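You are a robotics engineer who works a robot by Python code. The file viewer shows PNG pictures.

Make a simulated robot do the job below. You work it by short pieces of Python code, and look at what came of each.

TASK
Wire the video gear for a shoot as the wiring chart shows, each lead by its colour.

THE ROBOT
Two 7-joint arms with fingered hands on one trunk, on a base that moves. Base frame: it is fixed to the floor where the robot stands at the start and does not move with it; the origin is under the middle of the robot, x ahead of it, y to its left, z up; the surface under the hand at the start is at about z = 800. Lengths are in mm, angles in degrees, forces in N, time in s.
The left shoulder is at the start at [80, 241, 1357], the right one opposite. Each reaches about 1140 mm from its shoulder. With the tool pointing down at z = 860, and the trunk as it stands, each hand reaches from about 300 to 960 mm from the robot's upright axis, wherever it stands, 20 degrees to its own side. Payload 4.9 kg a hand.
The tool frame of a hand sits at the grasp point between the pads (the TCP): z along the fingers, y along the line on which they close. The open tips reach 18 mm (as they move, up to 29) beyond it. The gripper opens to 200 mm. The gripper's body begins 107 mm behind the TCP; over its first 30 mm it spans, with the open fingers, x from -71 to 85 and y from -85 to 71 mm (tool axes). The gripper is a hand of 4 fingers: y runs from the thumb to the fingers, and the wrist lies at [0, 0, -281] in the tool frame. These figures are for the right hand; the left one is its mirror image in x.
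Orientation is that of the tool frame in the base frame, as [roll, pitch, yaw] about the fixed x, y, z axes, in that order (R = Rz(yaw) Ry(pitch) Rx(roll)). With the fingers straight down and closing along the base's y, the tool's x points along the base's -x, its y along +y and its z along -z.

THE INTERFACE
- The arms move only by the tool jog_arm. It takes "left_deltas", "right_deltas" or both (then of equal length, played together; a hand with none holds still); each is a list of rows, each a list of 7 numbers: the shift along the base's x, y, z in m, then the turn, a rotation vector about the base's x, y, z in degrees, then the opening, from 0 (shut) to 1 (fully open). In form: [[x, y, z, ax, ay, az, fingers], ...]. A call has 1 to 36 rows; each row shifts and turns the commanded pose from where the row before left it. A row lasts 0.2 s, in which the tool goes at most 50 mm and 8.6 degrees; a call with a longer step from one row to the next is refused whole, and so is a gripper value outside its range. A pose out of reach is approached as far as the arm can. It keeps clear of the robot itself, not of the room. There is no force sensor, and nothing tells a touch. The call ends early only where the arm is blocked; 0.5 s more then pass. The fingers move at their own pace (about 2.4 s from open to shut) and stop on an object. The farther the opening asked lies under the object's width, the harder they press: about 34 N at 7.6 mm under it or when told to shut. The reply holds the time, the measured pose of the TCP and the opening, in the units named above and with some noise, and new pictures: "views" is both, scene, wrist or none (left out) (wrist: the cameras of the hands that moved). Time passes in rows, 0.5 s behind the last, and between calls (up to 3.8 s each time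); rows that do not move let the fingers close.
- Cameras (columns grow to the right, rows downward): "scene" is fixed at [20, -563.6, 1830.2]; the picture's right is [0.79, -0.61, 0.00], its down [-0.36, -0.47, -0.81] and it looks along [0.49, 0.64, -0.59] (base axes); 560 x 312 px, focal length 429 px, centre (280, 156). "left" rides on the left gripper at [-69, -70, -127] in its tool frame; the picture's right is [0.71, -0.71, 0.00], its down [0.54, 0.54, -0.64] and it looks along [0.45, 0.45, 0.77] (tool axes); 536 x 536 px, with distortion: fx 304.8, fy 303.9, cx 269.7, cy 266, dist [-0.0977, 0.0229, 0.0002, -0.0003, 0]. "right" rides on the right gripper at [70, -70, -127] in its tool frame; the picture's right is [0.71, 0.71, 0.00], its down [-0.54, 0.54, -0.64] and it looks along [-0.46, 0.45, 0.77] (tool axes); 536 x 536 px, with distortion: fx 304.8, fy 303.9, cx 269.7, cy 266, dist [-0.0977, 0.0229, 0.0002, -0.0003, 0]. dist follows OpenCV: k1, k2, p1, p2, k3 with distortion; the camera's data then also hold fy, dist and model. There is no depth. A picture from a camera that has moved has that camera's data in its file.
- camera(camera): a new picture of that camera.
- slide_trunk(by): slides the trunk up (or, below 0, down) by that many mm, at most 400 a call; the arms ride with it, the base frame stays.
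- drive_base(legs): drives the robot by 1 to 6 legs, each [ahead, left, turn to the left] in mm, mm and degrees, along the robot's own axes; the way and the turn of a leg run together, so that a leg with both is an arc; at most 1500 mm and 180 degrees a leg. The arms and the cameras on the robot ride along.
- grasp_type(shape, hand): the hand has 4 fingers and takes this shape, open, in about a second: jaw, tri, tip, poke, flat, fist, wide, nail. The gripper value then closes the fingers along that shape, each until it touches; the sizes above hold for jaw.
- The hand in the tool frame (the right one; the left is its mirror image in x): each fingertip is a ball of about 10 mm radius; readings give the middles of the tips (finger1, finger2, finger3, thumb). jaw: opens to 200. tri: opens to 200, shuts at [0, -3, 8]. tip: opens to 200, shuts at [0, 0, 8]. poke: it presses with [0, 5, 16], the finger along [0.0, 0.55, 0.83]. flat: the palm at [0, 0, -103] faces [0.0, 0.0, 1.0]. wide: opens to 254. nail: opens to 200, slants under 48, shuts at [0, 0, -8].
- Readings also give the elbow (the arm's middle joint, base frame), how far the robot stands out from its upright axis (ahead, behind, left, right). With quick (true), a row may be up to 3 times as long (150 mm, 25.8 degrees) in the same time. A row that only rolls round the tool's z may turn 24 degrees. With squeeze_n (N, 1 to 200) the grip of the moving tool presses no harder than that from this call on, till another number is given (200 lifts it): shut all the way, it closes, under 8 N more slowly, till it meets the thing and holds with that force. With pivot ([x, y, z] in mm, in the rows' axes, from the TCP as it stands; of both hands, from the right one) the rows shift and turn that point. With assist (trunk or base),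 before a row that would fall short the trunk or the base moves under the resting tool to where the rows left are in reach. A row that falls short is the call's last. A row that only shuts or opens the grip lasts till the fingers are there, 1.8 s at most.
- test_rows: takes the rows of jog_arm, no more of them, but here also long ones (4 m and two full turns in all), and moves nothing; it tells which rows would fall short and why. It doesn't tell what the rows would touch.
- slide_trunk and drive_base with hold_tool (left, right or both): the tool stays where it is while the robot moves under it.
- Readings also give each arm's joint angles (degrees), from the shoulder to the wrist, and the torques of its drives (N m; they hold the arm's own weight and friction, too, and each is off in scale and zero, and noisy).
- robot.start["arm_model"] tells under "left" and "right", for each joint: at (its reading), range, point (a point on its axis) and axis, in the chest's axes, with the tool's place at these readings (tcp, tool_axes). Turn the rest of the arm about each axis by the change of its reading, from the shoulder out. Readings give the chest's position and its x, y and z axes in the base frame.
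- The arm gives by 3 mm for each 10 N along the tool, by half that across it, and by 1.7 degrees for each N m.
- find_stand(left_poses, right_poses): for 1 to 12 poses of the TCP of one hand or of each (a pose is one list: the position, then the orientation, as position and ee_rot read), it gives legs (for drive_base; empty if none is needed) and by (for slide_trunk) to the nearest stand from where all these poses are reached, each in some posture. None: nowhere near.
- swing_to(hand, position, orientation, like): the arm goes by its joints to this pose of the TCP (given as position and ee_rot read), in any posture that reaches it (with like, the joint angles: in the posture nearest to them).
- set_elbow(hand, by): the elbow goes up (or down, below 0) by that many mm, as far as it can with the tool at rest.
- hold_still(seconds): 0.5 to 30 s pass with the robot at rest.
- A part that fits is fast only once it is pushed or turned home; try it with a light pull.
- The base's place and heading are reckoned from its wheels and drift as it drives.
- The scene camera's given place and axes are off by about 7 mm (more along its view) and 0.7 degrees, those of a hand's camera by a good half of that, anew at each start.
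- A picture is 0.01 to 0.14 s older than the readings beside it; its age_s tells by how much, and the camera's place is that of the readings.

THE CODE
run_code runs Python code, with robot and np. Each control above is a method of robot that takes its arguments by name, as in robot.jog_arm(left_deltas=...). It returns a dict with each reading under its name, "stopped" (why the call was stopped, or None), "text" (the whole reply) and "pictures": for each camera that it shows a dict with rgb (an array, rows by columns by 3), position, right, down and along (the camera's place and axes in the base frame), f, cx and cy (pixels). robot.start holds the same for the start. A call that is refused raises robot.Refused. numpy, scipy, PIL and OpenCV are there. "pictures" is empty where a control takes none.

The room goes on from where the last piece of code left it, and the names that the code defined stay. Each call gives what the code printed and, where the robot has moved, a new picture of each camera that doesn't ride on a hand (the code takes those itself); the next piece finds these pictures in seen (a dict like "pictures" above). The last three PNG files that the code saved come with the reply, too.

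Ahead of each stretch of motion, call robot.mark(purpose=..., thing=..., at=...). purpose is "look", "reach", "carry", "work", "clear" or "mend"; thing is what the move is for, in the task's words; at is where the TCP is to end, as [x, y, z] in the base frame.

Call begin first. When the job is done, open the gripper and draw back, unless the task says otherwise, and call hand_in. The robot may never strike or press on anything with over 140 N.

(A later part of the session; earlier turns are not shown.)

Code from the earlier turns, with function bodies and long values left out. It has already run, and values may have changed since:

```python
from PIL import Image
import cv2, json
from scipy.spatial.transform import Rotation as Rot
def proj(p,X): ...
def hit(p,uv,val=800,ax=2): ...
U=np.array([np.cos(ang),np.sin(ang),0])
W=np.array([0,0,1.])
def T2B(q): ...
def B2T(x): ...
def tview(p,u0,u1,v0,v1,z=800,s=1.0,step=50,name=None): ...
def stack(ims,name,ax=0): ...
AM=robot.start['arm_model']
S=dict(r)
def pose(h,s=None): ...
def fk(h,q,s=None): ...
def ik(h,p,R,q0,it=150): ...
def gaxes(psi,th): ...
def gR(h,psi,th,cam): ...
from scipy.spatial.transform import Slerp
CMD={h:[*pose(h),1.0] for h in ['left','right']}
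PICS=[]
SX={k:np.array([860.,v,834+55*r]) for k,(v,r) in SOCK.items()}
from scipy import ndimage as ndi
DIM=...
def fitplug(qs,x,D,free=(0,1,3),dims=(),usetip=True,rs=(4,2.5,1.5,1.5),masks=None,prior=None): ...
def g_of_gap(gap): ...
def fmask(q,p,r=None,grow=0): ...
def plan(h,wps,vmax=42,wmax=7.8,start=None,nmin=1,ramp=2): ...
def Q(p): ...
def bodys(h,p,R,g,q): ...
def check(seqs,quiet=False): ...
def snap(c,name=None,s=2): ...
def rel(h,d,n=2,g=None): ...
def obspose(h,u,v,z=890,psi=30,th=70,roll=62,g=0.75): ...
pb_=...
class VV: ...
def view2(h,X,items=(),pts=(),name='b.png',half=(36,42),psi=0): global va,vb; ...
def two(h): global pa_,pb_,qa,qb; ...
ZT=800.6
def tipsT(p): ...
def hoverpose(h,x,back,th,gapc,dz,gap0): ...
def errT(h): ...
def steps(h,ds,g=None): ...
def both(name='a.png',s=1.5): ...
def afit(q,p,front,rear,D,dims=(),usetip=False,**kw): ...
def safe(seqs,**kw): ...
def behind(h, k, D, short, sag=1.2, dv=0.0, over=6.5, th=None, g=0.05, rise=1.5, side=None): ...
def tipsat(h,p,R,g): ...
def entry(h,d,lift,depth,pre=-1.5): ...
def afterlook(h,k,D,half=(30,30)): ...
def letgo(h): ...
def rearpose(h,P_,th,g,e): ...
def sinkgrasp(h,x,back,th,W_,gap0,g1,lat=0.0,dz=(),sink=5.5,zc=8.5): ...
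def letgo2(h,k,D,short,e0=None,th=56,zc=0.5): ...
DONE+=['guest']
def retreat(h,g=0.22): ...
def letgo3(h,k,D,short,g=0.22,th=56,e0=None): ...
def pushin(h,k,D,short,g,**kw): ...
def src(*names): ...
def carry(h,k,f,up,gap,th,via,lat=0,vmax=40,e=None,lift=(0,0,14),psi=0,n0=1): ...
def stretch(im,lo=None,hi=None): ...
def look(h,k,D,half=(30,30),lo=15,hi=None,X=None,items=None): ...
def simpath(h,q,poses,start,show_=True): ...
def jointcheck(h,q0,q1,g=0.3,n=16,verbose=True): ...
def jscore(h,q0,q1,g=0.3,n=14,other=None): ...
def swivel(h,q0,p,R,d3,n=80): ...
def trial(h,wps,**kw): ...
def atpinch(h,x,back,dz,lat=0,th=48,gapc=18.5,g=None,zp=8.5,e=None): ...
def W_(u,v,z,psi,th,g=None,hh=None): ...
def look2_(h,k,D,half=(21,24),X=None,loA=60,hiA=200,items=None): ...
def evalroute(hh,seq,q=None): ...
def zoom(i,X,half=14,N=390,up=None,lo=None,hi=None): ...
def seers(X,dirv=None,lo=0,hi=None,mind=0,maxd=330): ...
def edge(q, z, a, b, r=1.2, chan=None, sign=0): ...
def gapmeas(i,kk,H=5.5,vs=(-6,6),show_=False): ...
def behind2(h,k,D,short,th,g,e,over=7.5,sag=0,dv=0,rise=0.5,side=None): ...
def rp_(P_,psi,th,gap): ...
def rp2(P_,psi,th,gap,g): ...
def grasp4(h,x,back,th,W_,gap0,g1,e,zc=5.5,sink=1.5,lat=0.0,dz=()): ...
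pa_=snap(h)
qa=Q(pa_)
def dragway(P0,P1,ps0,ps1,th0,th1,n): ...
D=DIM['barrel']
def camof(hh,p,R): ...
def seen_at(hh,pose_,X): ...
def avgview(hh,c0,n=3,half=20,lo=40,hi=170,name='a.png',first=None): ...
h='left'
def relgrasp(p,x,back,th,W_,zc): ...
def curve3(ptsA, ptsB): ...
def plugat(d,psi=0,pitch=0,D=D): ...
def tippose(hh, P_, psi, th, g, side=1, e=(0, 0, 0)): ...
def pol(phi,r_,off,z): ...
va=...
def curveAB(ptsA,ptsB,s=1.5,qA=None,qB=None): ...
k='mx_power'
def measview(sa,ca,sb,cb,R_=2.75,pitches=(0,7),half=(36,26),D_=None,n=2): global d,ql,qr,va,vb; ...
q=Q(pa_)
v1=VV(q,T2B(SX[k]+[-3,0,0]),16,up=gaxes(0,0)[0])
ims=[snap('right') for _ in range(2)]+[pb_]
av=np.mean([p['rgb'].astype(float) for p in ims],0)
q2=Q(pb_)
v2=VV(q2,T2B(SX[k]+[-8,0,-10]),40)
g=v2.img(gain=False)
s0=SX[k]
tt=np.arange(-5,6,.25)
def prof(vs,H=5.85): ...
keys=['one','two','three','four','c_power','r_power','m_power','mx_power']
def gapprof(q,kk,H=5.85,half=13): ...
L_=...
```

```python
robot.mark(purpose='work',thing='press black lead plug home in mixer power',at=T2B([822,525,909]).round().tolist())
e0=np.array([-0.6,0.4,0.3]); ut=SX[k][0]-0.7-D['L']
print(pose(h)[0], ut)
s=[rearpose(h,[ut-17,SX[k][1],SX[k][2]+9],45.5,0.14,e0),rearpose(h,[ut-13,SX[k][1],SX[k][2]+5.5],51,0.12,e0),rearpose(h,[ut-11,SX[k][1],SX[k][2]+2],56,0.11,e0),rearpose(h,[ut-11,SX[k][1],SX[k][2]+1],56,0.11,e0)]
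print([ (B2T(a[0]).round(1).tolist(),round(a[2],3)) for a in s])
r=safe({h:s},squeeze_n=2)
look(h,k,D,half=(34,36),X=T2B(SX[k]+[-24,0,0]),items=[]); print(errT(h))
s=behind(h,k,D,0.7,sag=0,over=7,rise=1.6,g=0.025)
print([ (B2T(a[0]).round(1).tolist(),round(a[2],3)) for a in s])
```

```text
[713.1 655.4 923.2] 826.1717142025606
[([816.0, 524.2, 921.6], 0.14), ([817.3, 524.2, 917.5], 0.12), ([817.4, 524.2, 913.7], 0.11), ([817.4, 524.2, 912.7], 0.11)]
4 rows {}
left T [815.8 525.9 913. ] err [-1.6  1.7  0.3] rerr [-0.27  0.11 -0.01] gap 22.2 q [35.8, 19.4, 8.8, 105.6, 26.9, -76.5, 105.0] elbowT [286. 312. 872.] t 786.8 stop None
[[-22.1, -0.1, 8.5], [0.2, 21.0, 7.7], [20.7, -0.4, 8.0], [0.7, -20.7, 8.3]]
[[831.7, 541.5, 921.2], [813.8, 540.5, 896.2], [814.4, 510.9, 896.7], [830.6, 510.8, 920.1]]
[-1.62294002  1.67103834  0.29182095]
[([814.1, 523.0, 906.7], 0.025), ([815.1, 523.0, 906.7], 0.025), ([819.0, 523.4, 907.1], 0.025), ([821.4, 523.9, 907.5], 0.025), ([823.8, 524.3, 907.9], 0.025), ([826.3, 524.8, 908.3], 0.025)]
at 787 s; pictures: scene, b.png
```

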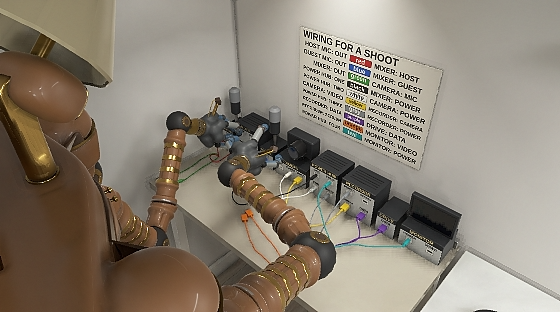

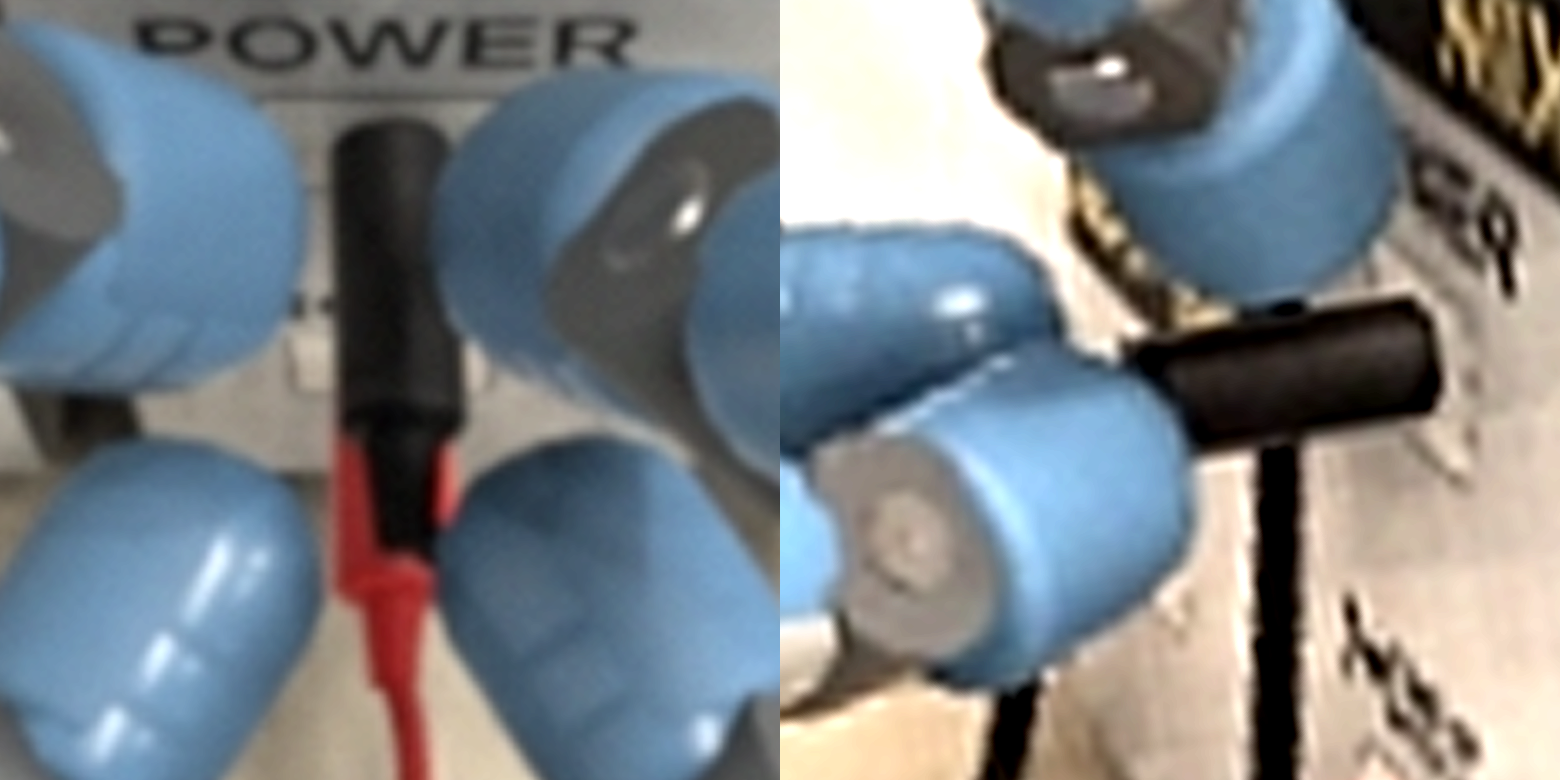

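```python
s=behind(h,k,D,0.7,sag=0,dv=-0.7,over=5.5,rise=1.4,g=0.025)
r=safe({h:s},squeeze_n=200)
look(h,k,D,half=(24,36),X=T2B(SX[k]+[-10,0,0]),items=[]); print(errT(h))
Image.fromarray(gapprof(Q(pa_),k)).save('a.png')
```

```text
5 rows {'dev': (7.7, ('left', 'mixer', 'tip', 4))}
left T [816.4 526.1 907.7] err [-8.4  2.1 -0.4] rerr [-0.24  0.37  0.16] gap 9.2 q [35.5, 19.4, 8.8, 104.8, 26.6, -76.0, 104.9] elbowT [286. 312. 872.] t 788.5 stop None
[[-7.6, 0.7, 3.5], [-1.6, 12.6, 5.9], [11.7, -3.1, 6.0], [0.4, -7.0, 4.5]]
[[822.0, 532.0, 909.7], [816.8, 536.1, 897.9], [817.9, 515.6, 899.3], [822.7, 520.9, 909.0]]
[-8.3982398   2.0525943  -0.43350435]
at 788 s; pictures: scene, b.png, a.png
```

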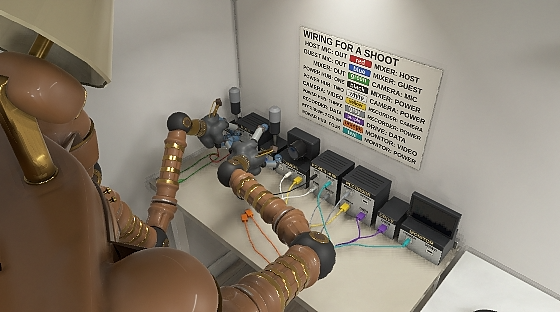

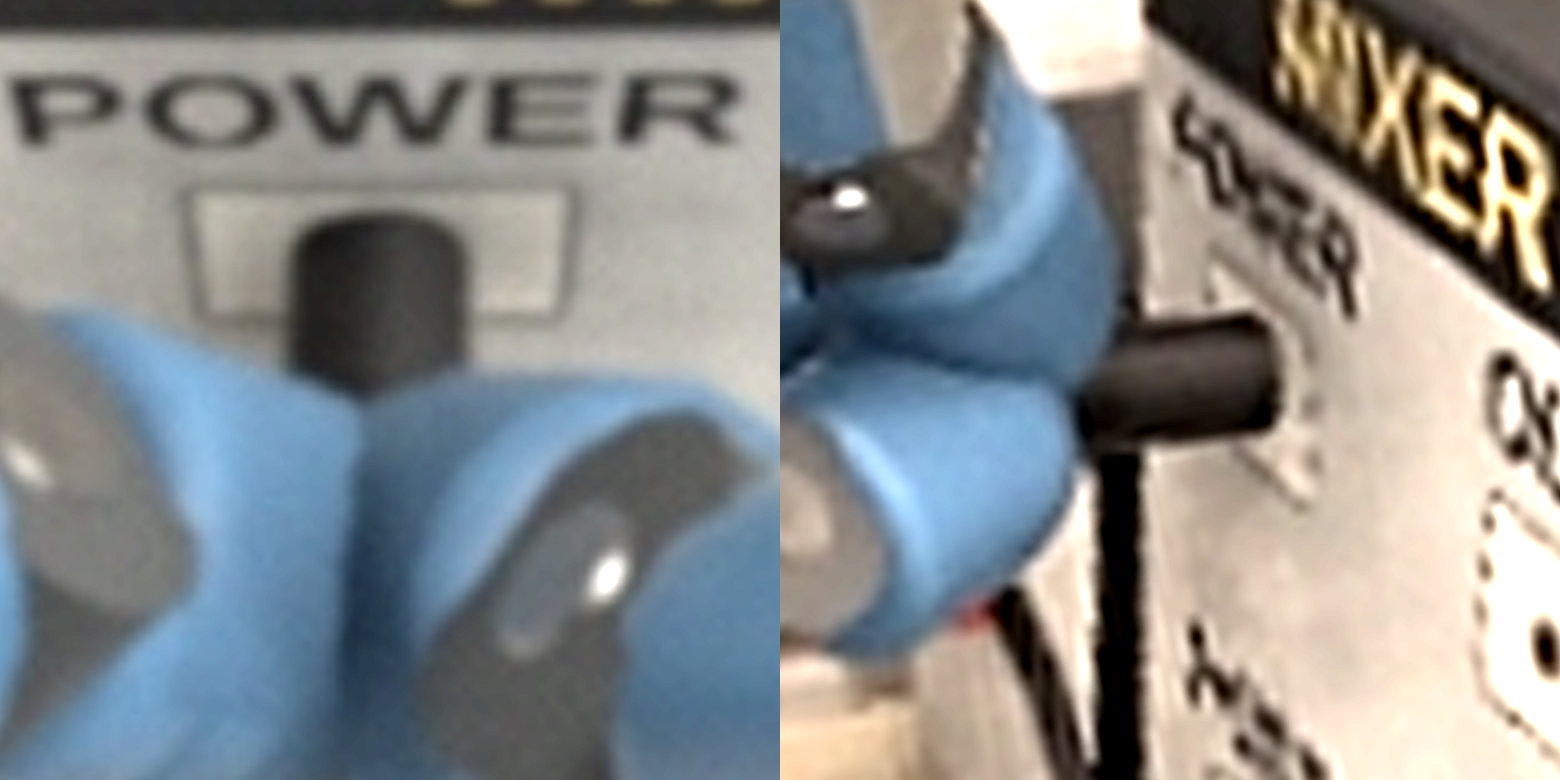

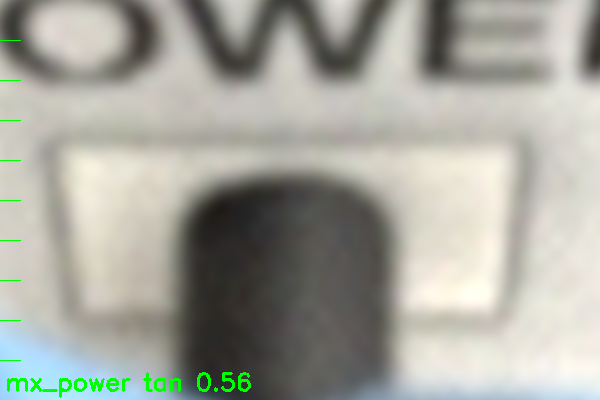

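```python
DONE.append('mx_power')
robot.mark(purpose='clear',thing='black lead plug at mixer power',at=T2B([760,520,975]).round().tolist())
c=CMD[h]
r=safe({h:steps(h,[(-4,-0.5,0),(-8,-0.8,0)])},squeeze_n=200)
c=CMD[h]
s=[(c[0]+T2B([-3,0,3]),c[1],0.10),(c[0]+T2B([-7,0,12]),c[1],0.16),(c[0]+T2B([-14,0,28]),c[1],0.2)]
r=safe({h:s},squeeze_n=2)
two(h); both()
print(B2T(CMD['left'][0]).round(1))
```

```text
2 rows {}
left T [814.8 524.3 907.7] err [-1.9  1.  -0.4] rerr [-0.18  0.06 -0.01] gap 7.8 q [35.5, 18.8, 9.0, 105.7, 26.9, -76.1, 104.8] elbowT [282. 310. 870.] t 790.1 stop None
3 rows {}
left T [801.5 524.9 935.5] err [-1.2  1.7 -0.6] rerr [-0.18  0.06 -0.01] gap 40.1 q [35.9, 19.4, 9.5, 109.2, 26.9, -80.2, 106.0] elbowT [284. 312. 874.] t 792.1 stop None
[802.8 523.3 936.1]
at 792 s; pictures: scene, a.png
```

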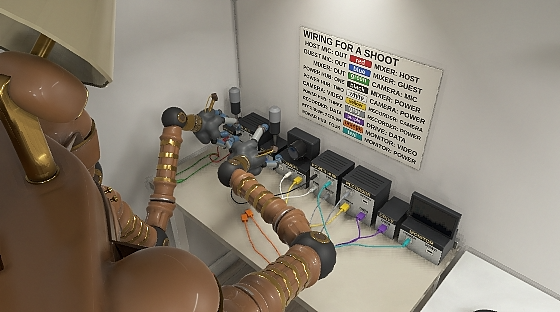

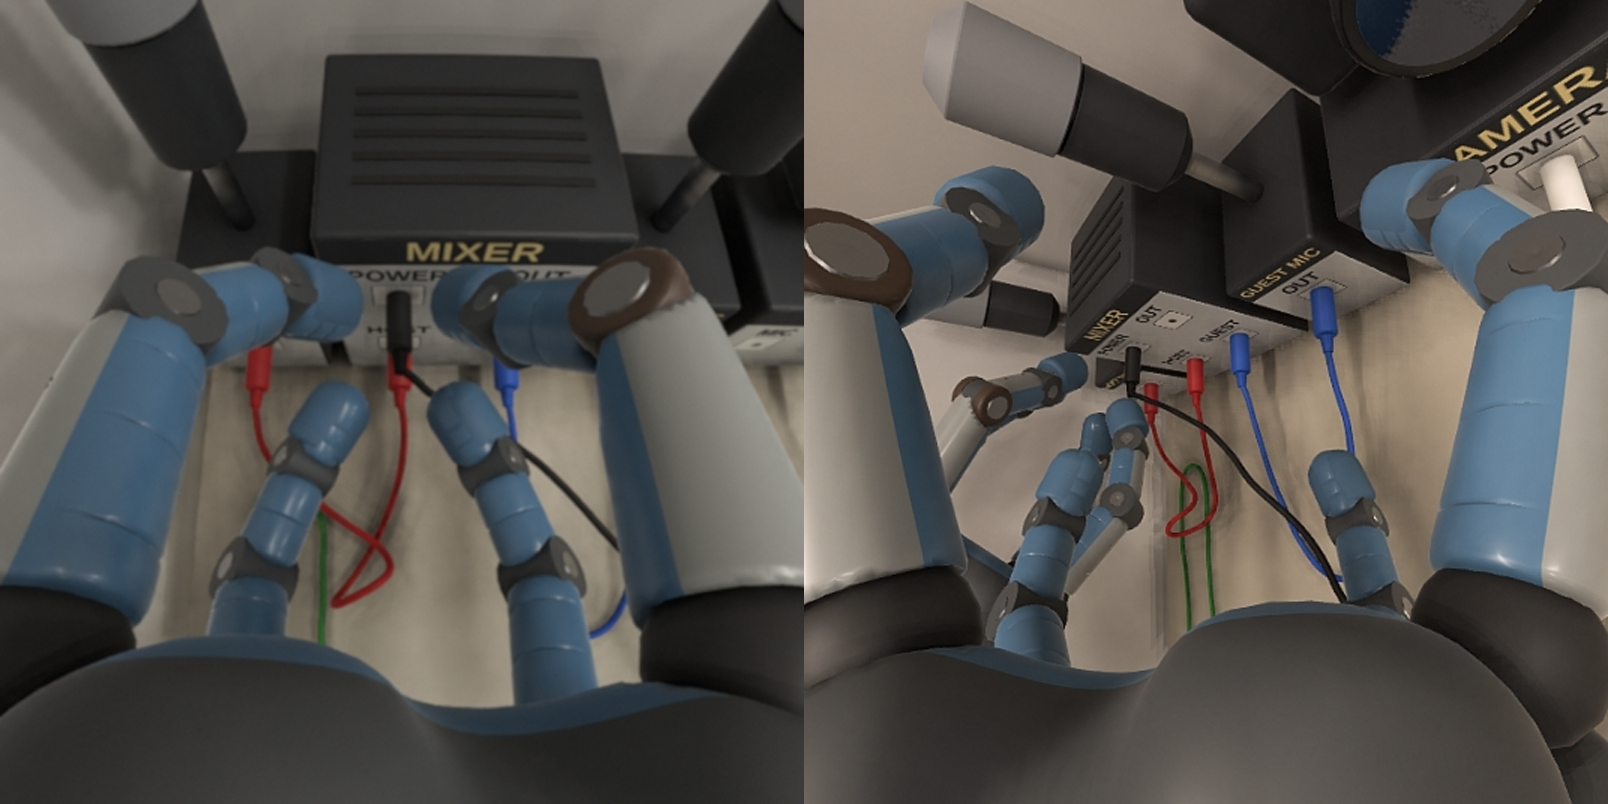

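```python
h='left'
q0=S['left_joint angles']
route=[W_(715,340,975,0,32,0.2),W_(655,440,960,-90,14),W_(590,520,930,-152,35),W_(572,569,880,-195,42),W_(572,569,822,-195,42)]
qs=simpath(h,q0,route,CMD[h])
print()
qs2=simpath(h,qs[-1],[W_(572,569,880,-195,42),W_(575,612,880,-180,42),W_(575,612,822,-180,42)],route[-1][:2]+(0.2,))
```

```text
[797. 510. 939.] 0.0 [ 35.  19.   9. 110.  25. -82. 108.] [287. 312. 872.] wall 96
[759. 432. 955.] 0.0 [ 31.  20.   5. 120.  16. -98. 118.] [294. 297. 872.] wall 174
[722. 354. 972.] 0.0 [  26.   22.    0.  125.    9. -114.  126.] [317. 283. 881.] wall 253
[705. 356. 973.] 0.0 [  58.   28.  -35.  124.   30. -115.  128.] [299. 392. 903.] wall 209
[694. 375. 970.] 0.0 [  67.   34.  -42.  119.   44. -115.  116.] [291. 444. 926.] wall 157
[682. 395. 967.] 0.0 [  73.   40.  -48.  114.   55. -115.  102.] [286. 491. 957.] wall 110
[671. 414. 964.] 0.0 [  77.   47.  -54.  109.   64. -115.   88.] [285. 531. 994.] wall 70
[659. 433. 961.] 0.0 [  79.   54.  -61.  103.   71. -115.   73.] [ 287.  565. 1035.] wall 36
[644. 454. 955.] 0.0 [  80.   60.  -65.   97.   79. -115.   56.] [ 286.  586. 1067.] wall 15
[626. 476. 947.] 0.0 [  81.   65.  -71.   90.   87. -115.   37.] [ 288.  604. 1103.] wall -3
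[608. 497. 938.] 0.0 [  80.   72.  -80.   83.   95. -115.   17.] [ 300.  616. 1145.] wall -15
[591. 519. 930.] 0.0 [  78.   78.  -90.   77.  100. -115.   -3.] [ 319.  619. 1186.] wall -18
[583. 539. 911.] 0.0 [  74.   82.  -99.   75.   99. -114.  -20.] [ 347.  609. 1212.] wall -8
[576. 559. 890.] 0.0 [  72.   83. -105.   76.   93. -115.  -36.] [ 363.  600. 1217.] wall 1
[572. 569. 837.] 0.0 [  70.   81. -109.   74.   87. -111.  -44.] [ 372.  589. 1194.] wall 12
end [  69.   80. -110.   73.   86. -110.  -44.]

[572. 569. 836.] 0.2 [  70.   81. -109.   74.   87. -111.  -44.] [ 372.  588. 1193.] wall 13
[573. 590. 880.] 0.0 [  71.   83. -106.   71.   91. -114.  -42.] [ 365.  597. 1214.] wall 4
[575. 612. 836.] 0.0 [  70.   79. -107.   60.   90. -112.  -43.] [ 374.  585. 1185.] wall -6
end [  69.   78. -107.   59.   90. -111.  -43.]
at 792 s; pictures: none, as the robot has not moved
```

```python
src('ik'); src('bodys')
rng=np.random.default_rng(0); lo_,hi_=np.array(AM['left']['range']).T
def sols(h,P,n=150):
    lo_,hi_=np.array(AM[h]['range']).T; out=[]
    for i in range(n):
        q=lo_+(hi_-lo_)*rng.random(7); 
        for _ in range(3): q,e=ik(h,P[0],P[1],q)
        if e<0.5:
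            nm,X,r_=bodys(h,P[0],P[1],0.15,q); el=B2T(fk(h,q)[2][3])
            out.append((q.round(0),el.round(),round((666-B2T(X)[:,1]-r_).min()),round(np.minimum(q-lo_,hi_-q).min())))
    out.sort(key=lambda a:(a[0][5]>0,a[0][2])); last=None
    for o in out:
        if last is None or np.abs(o[0]-last).max()>15: print(o); last=o[0]
    return out
print('A'); o=sols('left',W_(572,569,822,165,42))
print('B'); o=sols('left',W_(575,612,822,180,42))
```

```text
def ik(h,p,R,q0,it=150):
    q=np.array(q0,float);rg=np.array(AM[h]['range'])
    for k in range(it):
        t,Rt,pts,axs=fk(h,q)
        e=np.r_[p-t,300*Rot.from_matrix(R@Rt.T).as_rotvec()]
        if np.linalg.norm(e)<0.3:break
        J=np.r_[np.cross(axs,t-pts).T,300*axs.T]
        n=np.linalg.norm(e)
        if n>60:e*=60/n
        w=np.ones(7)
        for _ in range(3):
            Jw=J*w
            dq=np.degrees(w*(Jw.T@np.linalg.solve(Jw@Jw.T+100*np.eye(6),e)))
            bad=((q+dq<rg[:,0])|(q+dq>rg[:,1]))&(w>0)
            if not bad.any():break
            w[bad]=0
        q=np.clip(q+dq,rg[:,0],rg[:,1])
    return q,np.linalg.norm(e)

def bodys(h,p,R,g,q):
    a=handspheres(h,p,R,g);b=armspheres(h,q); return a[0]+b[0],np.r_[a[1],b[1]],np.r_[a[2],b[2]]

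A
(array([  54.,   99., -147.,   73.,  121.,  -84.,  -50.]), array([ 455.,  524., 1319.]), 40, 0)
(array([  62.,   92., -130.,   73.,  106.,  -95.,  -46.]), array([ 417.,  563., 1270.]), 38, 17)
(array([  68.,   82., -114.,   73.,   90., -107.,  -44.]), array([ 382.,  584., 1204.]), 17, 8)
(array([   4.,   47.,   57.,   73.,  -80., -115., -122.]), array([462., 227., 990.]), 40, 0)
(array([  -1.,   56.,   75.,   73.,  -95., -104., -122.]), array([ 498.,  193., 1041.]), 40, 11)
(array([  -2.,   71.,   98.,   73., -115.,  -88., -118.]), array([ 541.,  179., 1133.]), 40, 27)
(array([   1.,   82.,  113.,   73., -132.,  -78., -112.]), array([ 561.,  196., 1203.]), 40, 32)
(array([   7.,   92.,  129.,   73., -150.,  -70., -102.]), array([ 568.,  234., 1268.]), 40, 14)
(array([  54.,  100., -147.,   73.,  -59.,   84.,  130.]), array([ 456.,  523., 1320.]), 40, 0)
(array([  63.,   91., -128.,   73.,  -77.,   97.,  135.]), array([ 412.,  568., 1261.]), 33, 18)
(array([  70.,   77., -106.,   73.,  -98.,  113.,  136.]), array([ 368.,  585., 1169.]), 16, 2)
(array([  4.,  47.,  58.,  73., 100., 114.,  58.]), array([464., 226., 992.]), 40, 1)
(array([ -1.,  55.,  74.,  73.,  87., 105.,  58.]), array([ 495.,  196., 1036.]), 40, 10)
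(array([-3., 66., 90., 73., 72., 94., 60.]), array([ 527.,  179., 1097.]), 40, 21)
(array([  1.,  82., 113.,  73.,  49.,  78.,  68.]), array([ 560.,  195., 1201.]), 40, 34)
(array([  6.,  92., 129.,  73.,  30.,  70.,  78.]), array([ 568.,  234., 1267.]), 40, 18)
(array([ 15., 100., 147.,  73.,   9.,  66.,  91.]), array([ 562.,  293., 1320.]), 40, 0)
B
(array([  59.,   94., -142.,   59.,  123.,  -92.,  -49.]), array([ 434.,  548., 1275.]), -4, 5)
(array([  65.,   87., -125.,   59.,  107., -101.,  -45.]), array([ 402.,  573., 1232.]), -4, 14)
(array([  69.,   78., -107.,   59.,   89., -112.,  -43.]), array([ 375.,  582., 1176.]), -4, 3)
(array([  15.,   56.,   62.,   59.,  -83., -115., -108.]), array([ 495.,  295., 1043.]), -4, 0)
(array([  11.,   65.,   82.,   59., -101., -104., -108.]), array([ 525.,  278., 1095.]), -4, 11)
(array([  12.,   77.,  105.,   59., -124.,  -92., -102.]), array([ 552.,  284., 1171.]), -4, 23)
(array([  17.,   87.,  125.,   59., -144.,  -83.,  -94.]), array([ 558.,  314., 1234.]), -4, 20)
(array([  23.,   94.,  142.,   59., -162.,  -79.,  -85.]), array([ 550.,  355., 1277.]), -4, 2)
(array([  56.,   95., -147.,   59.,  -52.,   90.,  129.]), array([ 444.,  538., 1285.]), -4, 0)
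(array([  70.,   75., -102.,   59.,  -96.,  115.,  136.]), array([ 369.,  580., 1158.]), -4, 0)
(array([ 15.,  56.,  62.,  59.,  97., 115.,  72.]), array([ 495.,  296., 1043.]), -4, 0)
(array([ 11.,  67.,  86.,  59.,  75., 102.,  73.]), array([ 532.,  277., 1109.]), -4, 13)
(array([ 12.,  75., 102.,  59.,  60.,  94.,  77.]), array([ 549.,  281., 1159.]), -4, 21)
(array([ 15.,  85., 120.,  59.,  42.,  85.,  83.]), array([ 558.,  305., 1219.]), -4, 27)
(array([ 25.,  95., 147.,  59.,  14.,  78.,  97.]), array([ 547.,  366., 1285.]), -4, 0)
at 792 s; pictures: none, as the robot has not moved
```

```python
ims=[snap('scene') for _ in range(4)]
qs_=Q(ims[0]); qs_['rgb']=np.mean([p['rgb'].astype(float) for p in ims],0).astype(np.uint8)
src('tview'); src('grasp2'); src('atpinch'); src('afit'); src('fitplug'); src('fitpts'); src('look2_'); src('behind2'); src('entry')
tview(qs_,470,860,-360,660,ZT+4,1.5,50,'a.png')
```

```text
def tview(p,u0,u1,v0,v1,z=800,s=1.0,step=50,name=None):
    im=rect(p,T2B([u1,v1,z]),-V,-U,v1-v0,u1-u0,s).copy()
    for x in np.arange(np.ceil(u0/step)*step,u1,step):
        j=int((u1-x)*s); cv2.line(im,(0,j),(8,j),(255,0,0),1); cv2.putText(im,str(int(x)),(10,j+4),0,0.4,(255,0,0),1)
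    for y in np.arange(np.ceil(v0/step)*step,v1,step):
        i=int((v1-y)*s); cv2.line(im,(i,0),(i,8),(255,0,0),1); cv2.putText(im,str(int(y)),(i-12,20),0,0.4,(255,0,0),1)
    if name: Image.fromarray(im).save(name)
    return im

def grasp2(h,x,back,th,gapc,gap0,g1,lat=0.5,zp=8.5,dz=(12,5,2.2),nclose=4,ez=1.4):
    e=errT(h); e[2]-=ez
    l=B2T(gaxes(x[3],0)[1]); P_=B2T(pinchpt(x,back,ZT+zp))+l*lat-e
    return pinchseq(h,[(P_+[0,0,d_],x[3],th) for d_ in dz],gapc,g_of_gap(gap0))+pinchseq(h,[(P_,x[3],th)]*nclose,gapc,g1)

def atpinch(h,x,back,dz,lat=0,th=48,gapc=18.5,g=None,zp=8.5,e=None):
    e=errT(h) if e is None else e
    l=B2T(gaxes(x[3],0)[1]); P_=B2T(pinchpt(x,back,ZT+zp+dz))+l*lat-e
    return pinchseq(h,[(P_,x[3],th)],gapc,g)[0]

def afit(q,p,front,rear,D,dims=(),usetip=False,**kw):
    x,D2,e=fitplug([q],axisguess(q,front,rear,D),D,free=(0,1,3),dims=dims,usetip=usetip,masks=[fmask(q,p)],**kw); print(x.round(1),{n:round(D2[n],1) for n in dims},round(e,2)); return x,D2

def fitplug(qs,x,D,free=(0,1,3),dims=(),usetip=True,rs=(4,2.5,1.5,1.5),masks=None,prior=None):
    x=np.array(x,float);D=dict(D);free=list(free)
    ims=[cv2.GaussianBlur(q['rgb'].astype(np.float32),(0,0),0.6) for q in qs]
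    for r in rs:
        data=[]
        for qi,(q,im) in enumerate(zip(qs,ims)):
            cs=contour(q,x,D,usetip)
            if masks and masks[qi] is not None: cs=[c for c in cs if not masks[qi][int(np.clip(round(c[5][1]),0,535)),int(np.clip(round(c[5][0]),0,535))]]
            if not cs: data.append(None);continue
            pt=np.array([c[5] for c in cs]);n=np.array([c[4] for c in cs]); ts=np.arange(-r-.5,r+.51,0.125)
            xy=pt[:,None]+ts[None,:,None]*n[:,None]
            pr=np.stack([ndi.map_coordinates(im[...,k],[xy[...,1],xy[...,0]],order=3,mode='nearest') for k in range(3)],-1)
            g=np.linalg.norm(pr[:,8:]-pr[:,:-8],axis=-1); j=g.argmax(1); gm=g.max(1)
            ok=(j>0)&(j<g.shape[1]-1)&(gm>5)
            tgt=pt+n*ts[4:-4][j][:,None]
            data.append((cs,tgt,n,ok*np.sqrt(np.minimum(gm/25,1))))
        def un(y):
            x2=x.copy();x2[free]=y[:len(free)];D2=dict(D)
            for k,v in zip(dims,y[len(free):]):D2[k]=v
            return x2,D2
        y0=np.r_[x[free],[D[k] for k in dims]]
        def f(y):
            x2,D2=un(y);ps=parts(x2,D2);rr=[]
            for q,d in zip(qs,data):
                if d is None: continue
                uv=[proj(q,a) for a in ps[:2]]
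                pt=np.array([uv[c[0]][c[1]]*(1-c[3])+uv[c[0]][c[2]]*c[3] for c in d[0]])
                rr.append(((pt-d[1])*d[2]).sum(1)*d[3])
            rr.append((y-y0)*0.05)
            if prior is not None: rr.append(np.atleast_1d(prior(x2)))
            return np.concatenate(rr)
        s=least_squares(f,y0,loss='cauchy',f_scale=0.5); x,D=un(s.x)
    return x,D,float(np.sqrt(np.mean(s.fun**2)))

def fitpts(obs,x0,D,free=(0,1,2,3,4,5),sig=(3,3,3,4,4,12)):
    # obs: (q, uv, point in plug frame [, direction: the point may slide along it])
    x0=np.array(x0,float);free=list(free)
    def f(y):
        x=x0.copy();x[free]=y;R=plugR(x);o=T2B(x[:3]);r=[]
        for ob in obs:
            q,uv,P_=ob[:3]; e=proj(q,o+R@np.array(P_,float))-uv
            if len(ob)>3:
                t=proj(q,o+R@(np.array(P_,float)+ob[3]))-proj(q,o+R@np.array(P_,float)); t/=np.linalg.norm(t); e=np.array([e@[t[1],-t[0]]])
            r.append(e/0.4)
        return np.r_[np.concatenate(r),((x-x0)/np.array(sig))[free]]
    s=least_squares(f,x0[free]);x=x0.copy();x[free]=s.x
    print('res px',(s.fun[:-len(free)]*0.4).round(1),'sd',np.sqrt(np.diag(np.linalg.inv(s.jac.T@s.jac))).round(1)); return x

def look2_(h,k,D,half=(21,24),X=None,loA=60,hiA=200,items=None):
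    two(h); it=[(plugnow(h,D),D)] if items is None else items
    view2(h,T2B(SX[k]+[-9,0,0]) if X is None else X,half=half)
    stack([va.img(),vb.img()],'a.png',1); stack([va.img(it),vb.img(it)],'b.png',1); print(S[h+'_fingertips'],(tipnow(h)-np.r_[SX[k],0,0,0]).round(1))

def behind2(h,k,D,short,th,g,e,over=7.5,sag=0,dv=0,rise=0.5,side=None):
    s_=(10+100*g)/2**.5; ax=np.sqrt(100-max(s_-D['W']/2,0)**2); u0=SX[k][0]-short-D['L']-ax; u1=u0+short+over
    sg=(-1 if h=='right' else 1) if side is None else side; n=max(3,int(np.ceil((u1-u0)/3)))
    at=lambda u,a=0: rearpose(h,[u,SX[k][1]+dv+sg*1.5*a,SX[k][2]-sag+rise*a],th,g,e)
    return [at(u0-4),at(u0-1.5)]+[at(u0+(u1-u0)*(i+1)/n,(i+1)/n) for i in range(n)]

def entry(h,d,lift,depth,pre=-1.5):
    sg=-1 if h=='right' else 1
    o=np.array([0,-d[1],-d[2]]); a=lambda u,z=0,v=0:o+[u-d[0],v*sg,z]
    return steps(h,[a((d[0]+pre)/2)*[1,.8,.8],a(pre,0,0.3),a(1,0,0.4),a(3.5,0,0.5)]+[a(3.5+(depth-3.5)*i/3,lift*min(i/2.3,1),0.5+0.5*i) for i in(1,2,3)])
at 792 s; pictures: a.png
```

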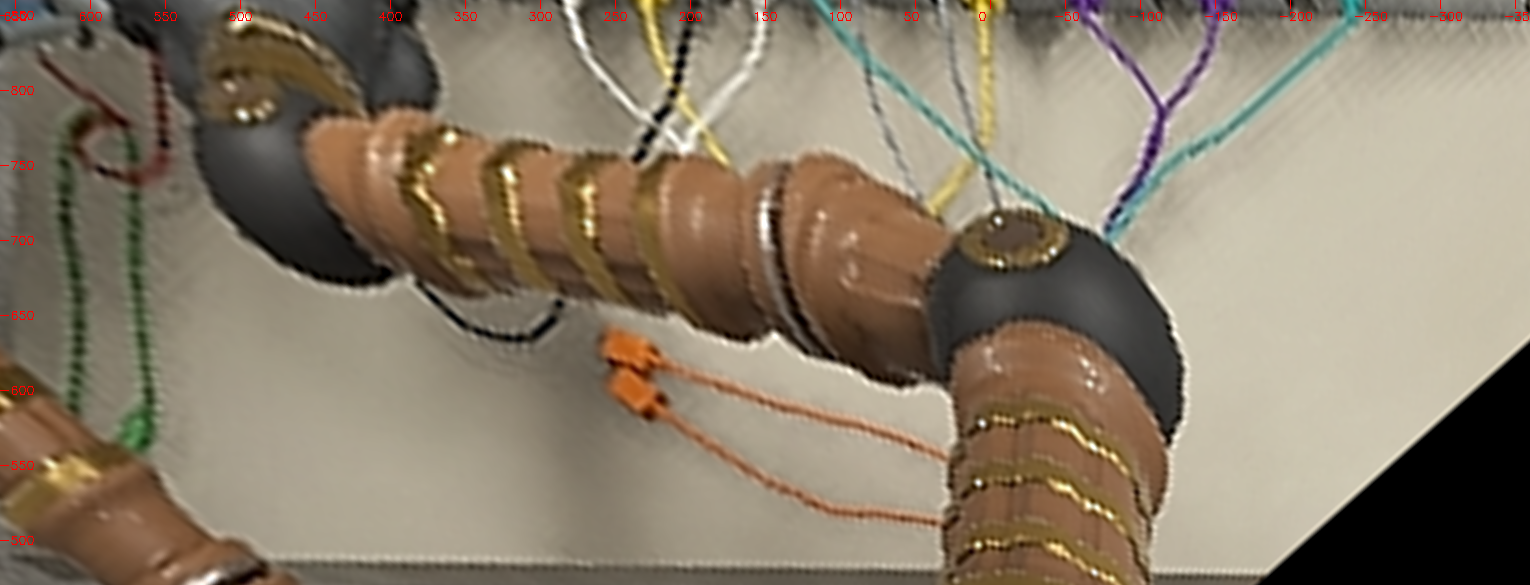

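```python
h='right'; k='r_screen'; D=DIM['hdmi']
x0=np.array([607,249,ZT+5.5,59,0,0.])
P=hoverpose(h,x0,42,46,18.5,52,34)
print(B2T(P[0]).round())
robot.mark(purpose='reach',thing='orange lead plug',at=P[0].round().tolist())
Rm=Slerp([0,1],Rot.from_matrix([CMD[h][1],P[1]]))(0.6).as_matrix()
s=plan(h,[(T2B([665,285,945]),Rm,0.3),P],vmax=38)
check({h:s})
r=safe({h:s},squeeze_n=14)
two(h); both()
```

```text
[589. 220. 881.]
check 12 rows ikerr 0.0 {'wall': (264.9, ('right', 'dip', 0)), 'back': (194.5, ('right', 'tip', 0)), 'table': (44.9, ('right', 'tip', 11)), 'dev': (67.8, ('right', 'lens', 'tip', 0)), 'arms': (70.0, ('palm', 'pip', 0))} {'right': [-1.0, 99.0, -126.0, 108.0, 23.0, -29.0, -135.0]}
12 rows {}
right T [589.6 221.2 880.6] err [0.4 1.6 0.1] rerr [0.24 0.09 0.06] gap 56.3 q [-1.6, 99.6, -126.9, 108.5, 21.3, -29.6, -132.5] elbowT [ 482. -283. 1334.] t 795.4 stop None
at 795 s; pictures: scene, a.png
```

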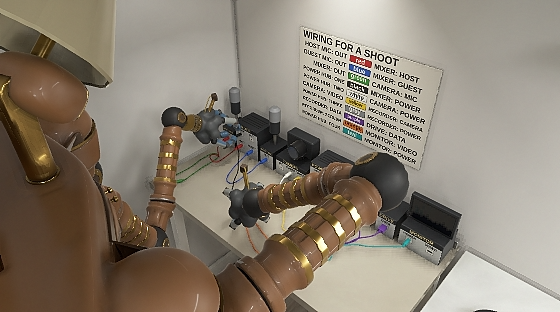

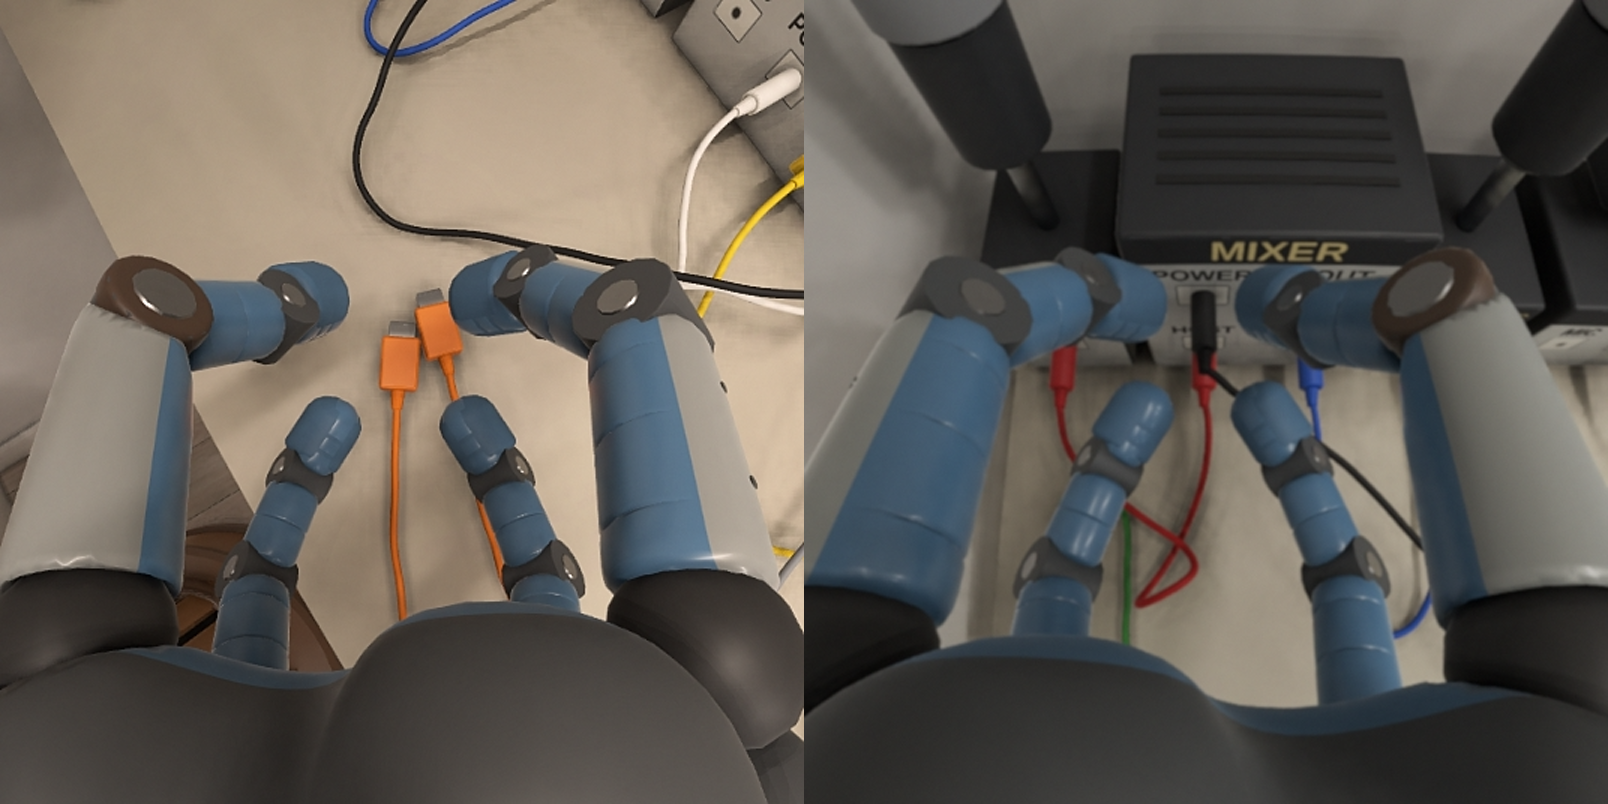

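```python
xa,_=afit(qa,pa_,np.array([400,337])/1.5,np.array([398,390])/1.5,D,usetip=False)
xb,_=afit(qa,pa_,np.array([433,305])/1.5,np.array([444,357])/1.5,D,usetip=False)
view2(h,T2B([xa[0],xa[1],ZT+5]),items=[(xa,D),(xb,D)],half=(55,200),psi=xa[3])
Image.fromarray(va.img([(xa,D),(xb,D)])).save('b.png')
f,l,_,_=gaxes(xa[3],0); print('O1 rel', (T2B(xb[:3]-xa[:3])@np.array([f,l]).T).round(1), xb[3]-xa[3])
for px in [(447,370),(451,385),(455,400),(483,505),(495,550)]:
    X=B2T(hit(qa,np.array(px)/1.5,ZT+3)); print((T2B(X-xa[:3])@np.array([f,l]).T).round(1))
```

```text
[606.7 251.  806.1  56.8   0.    0. ] {} 0.61
[631.5 257.3 806.1  68.8   0.    0. ] {} 0.49
O1 rel [ 18.9 -17.3] 11.995143217054746
[-15.9 -25.4]
[-23.9 -27.8]
[-31.8 -30.1]
[-86.3 -46.3]
[-109.3  -53.2]
at 795 s; pictures: b.png
```

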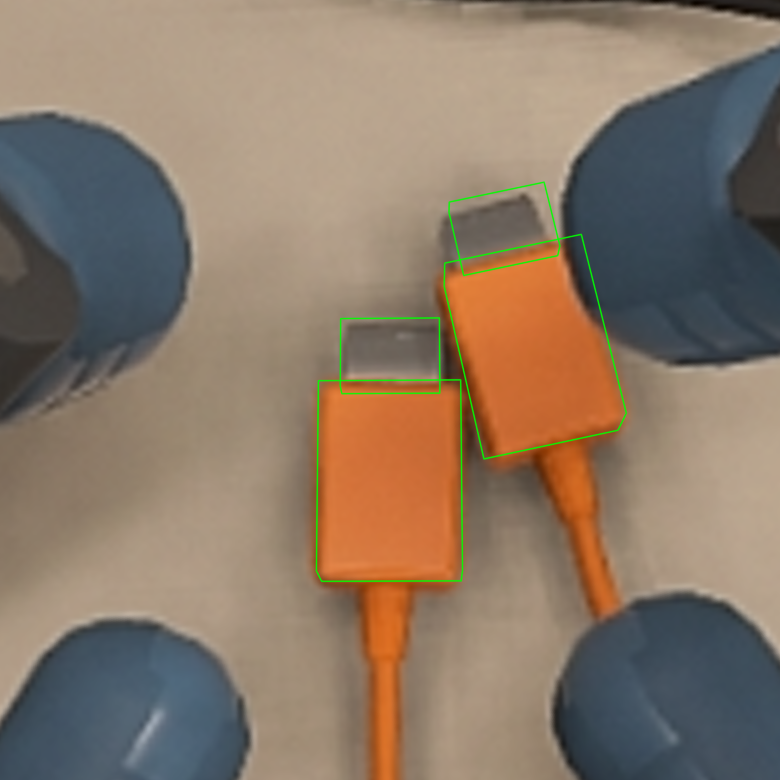

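```python
x=xa.copy(); e=errT(h); g0=g_of_gap(25.5); th=46
robot.mark(purpose='reach',thing='orange lead plug',at=atpinch(h,x,23.8,1.4,th=th,g=g0)[0].round().tolist())
s=[atpinch(h,x,b,dz,lat=la,th=th,g=g0,e=e) for b,dz,la in [(43,40,2),(44,22,2.5),(44,10,2.5),(43,4,2.5),(39,2.4,2),(33,2.2,1.2),(28,2.2,0.8),(24.5,2.2,0.5)]]
r=safe({h:s},squeeze_n=14)
two(h); view2(h,T2B([x[0],x[1],ZT+5])-gaxes(x[3],0)[0]*12,items=[(x,D)],half=(50,200),psi=x[3])
Image.fromarray(va.img([(x,D)])).save('b.png'); print(tipsT(pa_).round(1), errT(h))
```

```text
8 rows {'table': (-1.9, ('right', 'tip', 7))}
right T [596.3 235.4 832. ] err [-0.4 -0.1  1.4] rerr [0.07 0.08 0.25] gap 44.4 q [-4.3, 93.8, -128.1, 103.1, 18.6, -31.3, -131.4] elbowT [ 486. -262. 1284.] t 797.4 stop None
[[626.8 240.9 842.4]
 [609.3 215.5 810.4]
 [572.8 239.4 810.5]
 [588.8 266.1 841.8]] [-0.36752865 -0.06489767  1.39088376]
at 797 s; pictures: scene, b.png
```

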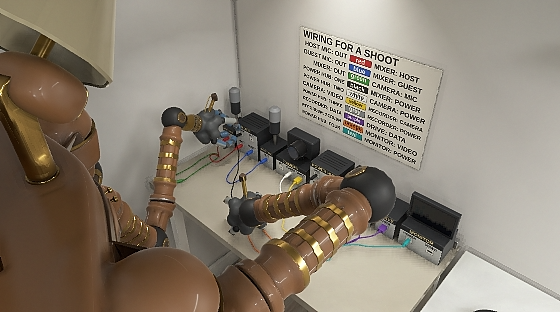

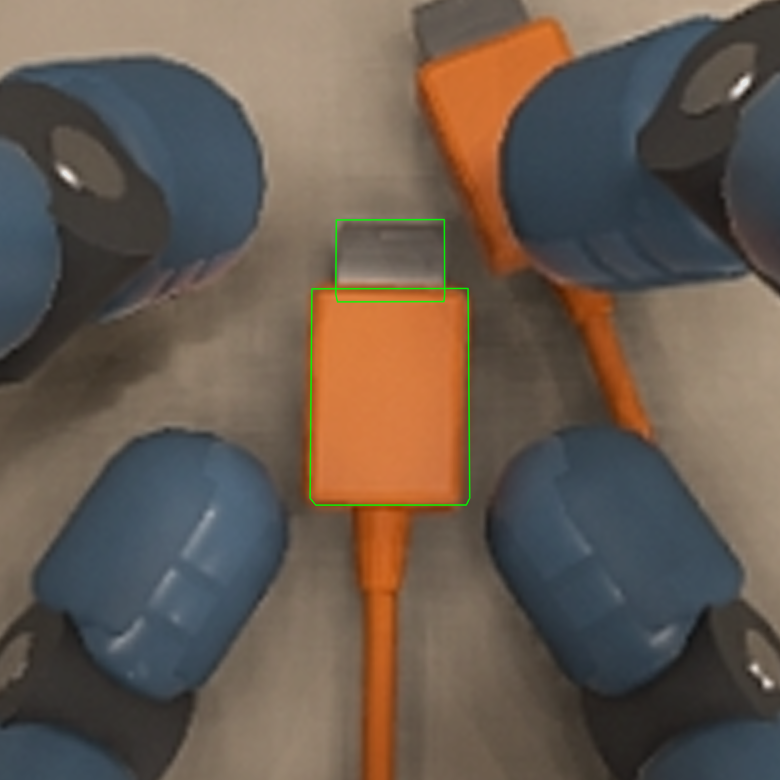

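```python
x,_,ee=fitplug([qa],x,D,free=(0,1,3),usetip=False,masks=[fmask(qa,pa_)]); print(x.round(1),ee)
dd=relgrasp(pa_,x,23.5,46,18.5,9.0)
c=CMD[h]; l=B2T(gaxes(x[3],0)[1])
d_=dd+l*0.3; d_[2]=np.clip(d_[2],-0.8,0.5)+0.0
print(d_)
s=steps(h,[d_])+steps(h,[d_]*4,g=0.04)
r=safe({h:s},squeeze_n=14)
two(h); view2(h,T2B([x[0],x[1],ZT+5])-gaxes(x[3],0)[0]*12,items=[(x,D)],half=(40,200),psi=x[3])
Image.fromarray(va.img([(x,D)])).save('b.png'); print(S[h+'_fingertips'],tipsT(pa_).round(1), errT(h))
```

```text
[606.9 251.1 806.1  54.2   0.    0. ] 0.477738239011908
needed shift T [ 1.3  2.8 -3. ] fwd 3.0 left 0.5
[ 1.10548948  2.94255676 -0.8       ]
5 rows {'table': (-2.7, ('right', 'tip', 0))}
right T [596.2 238.  830.8] err [-1.5 -0.5  1. ] rerr [0.16 0.08 0.1 ] gap 25.2 q [-4.6, 93.5, -128.0, 102.5, 18.5, -31.2, -131.4] elbowT [ 490. -261. 1280.] t 803.3 stop None
[[10.0, 0.0, 1.5], [6.7, 16.6, 5.4], [-16.7, -6.7, 4.8], [0.2, -11.4, 2.9]] [[605.4 239.1 834.8]
 [609.5 228.2 822. ]
 [581.5 245.8 822.4]
 [593.8 248.8 834.7]] [-1.54019833 -0.45882993  0.99088376]
at 804 s; pictures: scene, b.png
```

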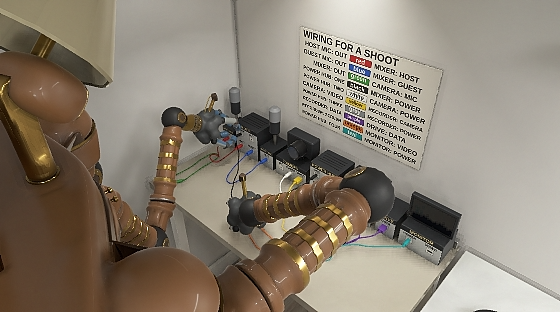

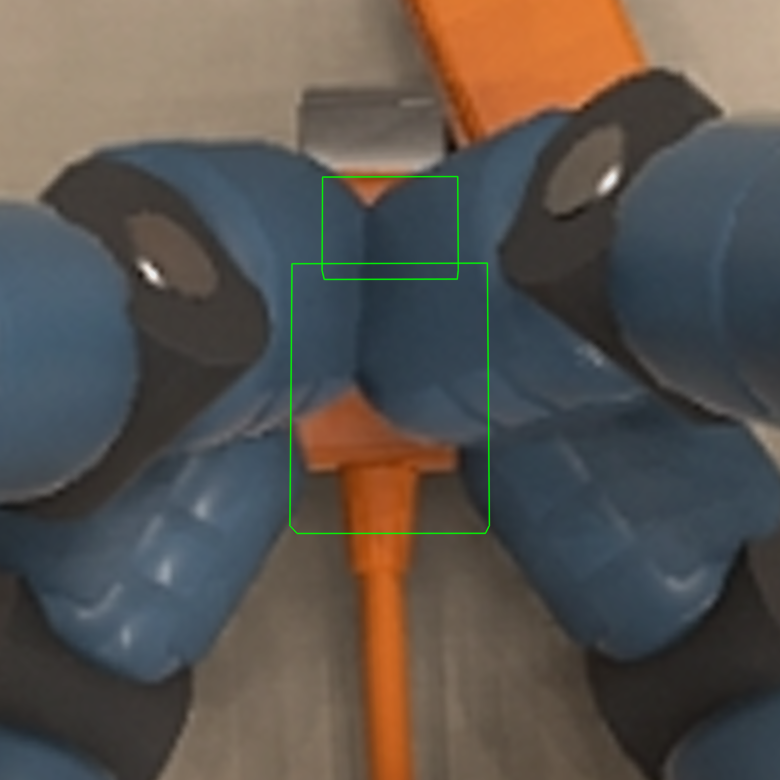

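```python
e=np.array([-0.5,0.3,0.3])
Rf=gR(h,0,46,'top'); R0=CMD[h][1]; sl=Slerp([0,1],Rot.from_matrix([R0,Rf]))
pf=T2B(SX[k]+[-46,0,13]-e)
sr=rel(h,(0,0,14),n=1)
sr+=plan(h,[(T2B([612,205,895]),sl(0.12).as_matrix(),None),(T2B([700,10,935]),sl(0.8).as_matrix(),None),(pf-U*40+W*12,Rf,None),(pf-U*12+W*3,Rf,None)],start=sr[-1],vmax=36)
sr+=[(pf-U*4+W*.5,Rf,0.04),(pf,Rf,0.04)]
Po=obspose('left',775,103,940,g=0.72); Rl=CMD['left'][1]; sl2=Slerp([0,1],Rot.from_matrix([Rl,Po[1]]))
sl_=[CMD['left']]*1+plan('left',[(T2B([755,470,975]),sl2(0.15).as_matrix(),0.4),(T2B([735,250,975]),sl2(0.75).as_matrix(),0.72),Po],vmax=33)
print(len(sr),len(sl_))
n=max(len(sr),len(sl_)); check({'right':sr+[sr[-1]]*(n-len(sr)),'left':sl_+[sl_[-1]]*(n-len(sl_))})
print(evalroute('left',sl_)[:3], evalroute('right',sr)[:3])
```

```text
16 16
check 16 rows ikerr 0.3 {'wall': (83.1, ('left', 'pip', 0)), 'back': (161.9, ('right', 'tip', 15)), 'table': (20.5, ('right', 'tip', 0)), 'dev': (22.4, ('right', 'rec', 'tip', 15)), 'arms': (38.7, ('dip', 'base', 15))} {'right': [10.0, 100.0, -125.0, 98.0, 39.0, -54.0, -117.0], 'left': [12.0, 3.0, -1.0, 121.0, 33.0, -62.0, 168.0]}
(np.float64(0.3), -27, 4) (np.float64(0.3), 164, 19)
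at 804 s; pictures: none, as the robot has not moved
```

```python
Po=obspose('left',778,100,940,psi=38,th=71,roll=52,g=0.72); sl2=Slerp([0,1],Rot.from_matrix([Rl,Po[1]]))
sl_=[CMD['left']]*1+plan('left',[(T2B([755,470,975]),sl2(0.15).as_matrix(),0.4),(T2B([735,250,975]),sl2(0.75).as_matrix(),0.72),Po],vmax=33)
n=max(len(sr),len(sl_)); b=check({'right':sr+[sr[-1]]*(n-len(sr)),'left':sl_+[sl_[-1]]*(n-len(sl_))})
assert b['arms'][0]>20 and b['dev'][0]>15
robot.mark(purpose='carry',thing='orange lead plug to recorder screen',at=pf.round().tolist())
r=safe({'right':sr,'left':sl_})
two(h); both(); print(S['right_fingertips'])
view2(h,T2B(SX[k]+[-20,0,0]),half=(32,34))
```

```text
check 17 rows ikerr 0.3 {'wall': (83.1, ('left', 'pip', 0)), 'back': (153.5, ('left', 'tip', 16)), 'table': (20.5, ('right', 'tip', 0)), 'dev': (13.5, ('left', 'hub', 'tip', 16)), 'arms': (32.3, ('tip', 'prox', 16))} {'right': [10.0, 100.0, -125.0, 98.0, 39.0, -54.0, -117.0], 'left': [14.0, 5.0, 0.0, 118.0, 44.0, -66.0, 148.0]}
Traceback (most recent call last):
  File "code411", line 4, in <module>
    assert b['arms'][0]>20 and b['dev'][0]>15
           ^^^^^^^^^^^^^^^^^^^^^^^^^^^^^^^^^^
AssertionError
at 804 s; pictures: none, as the robot has not moved
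```

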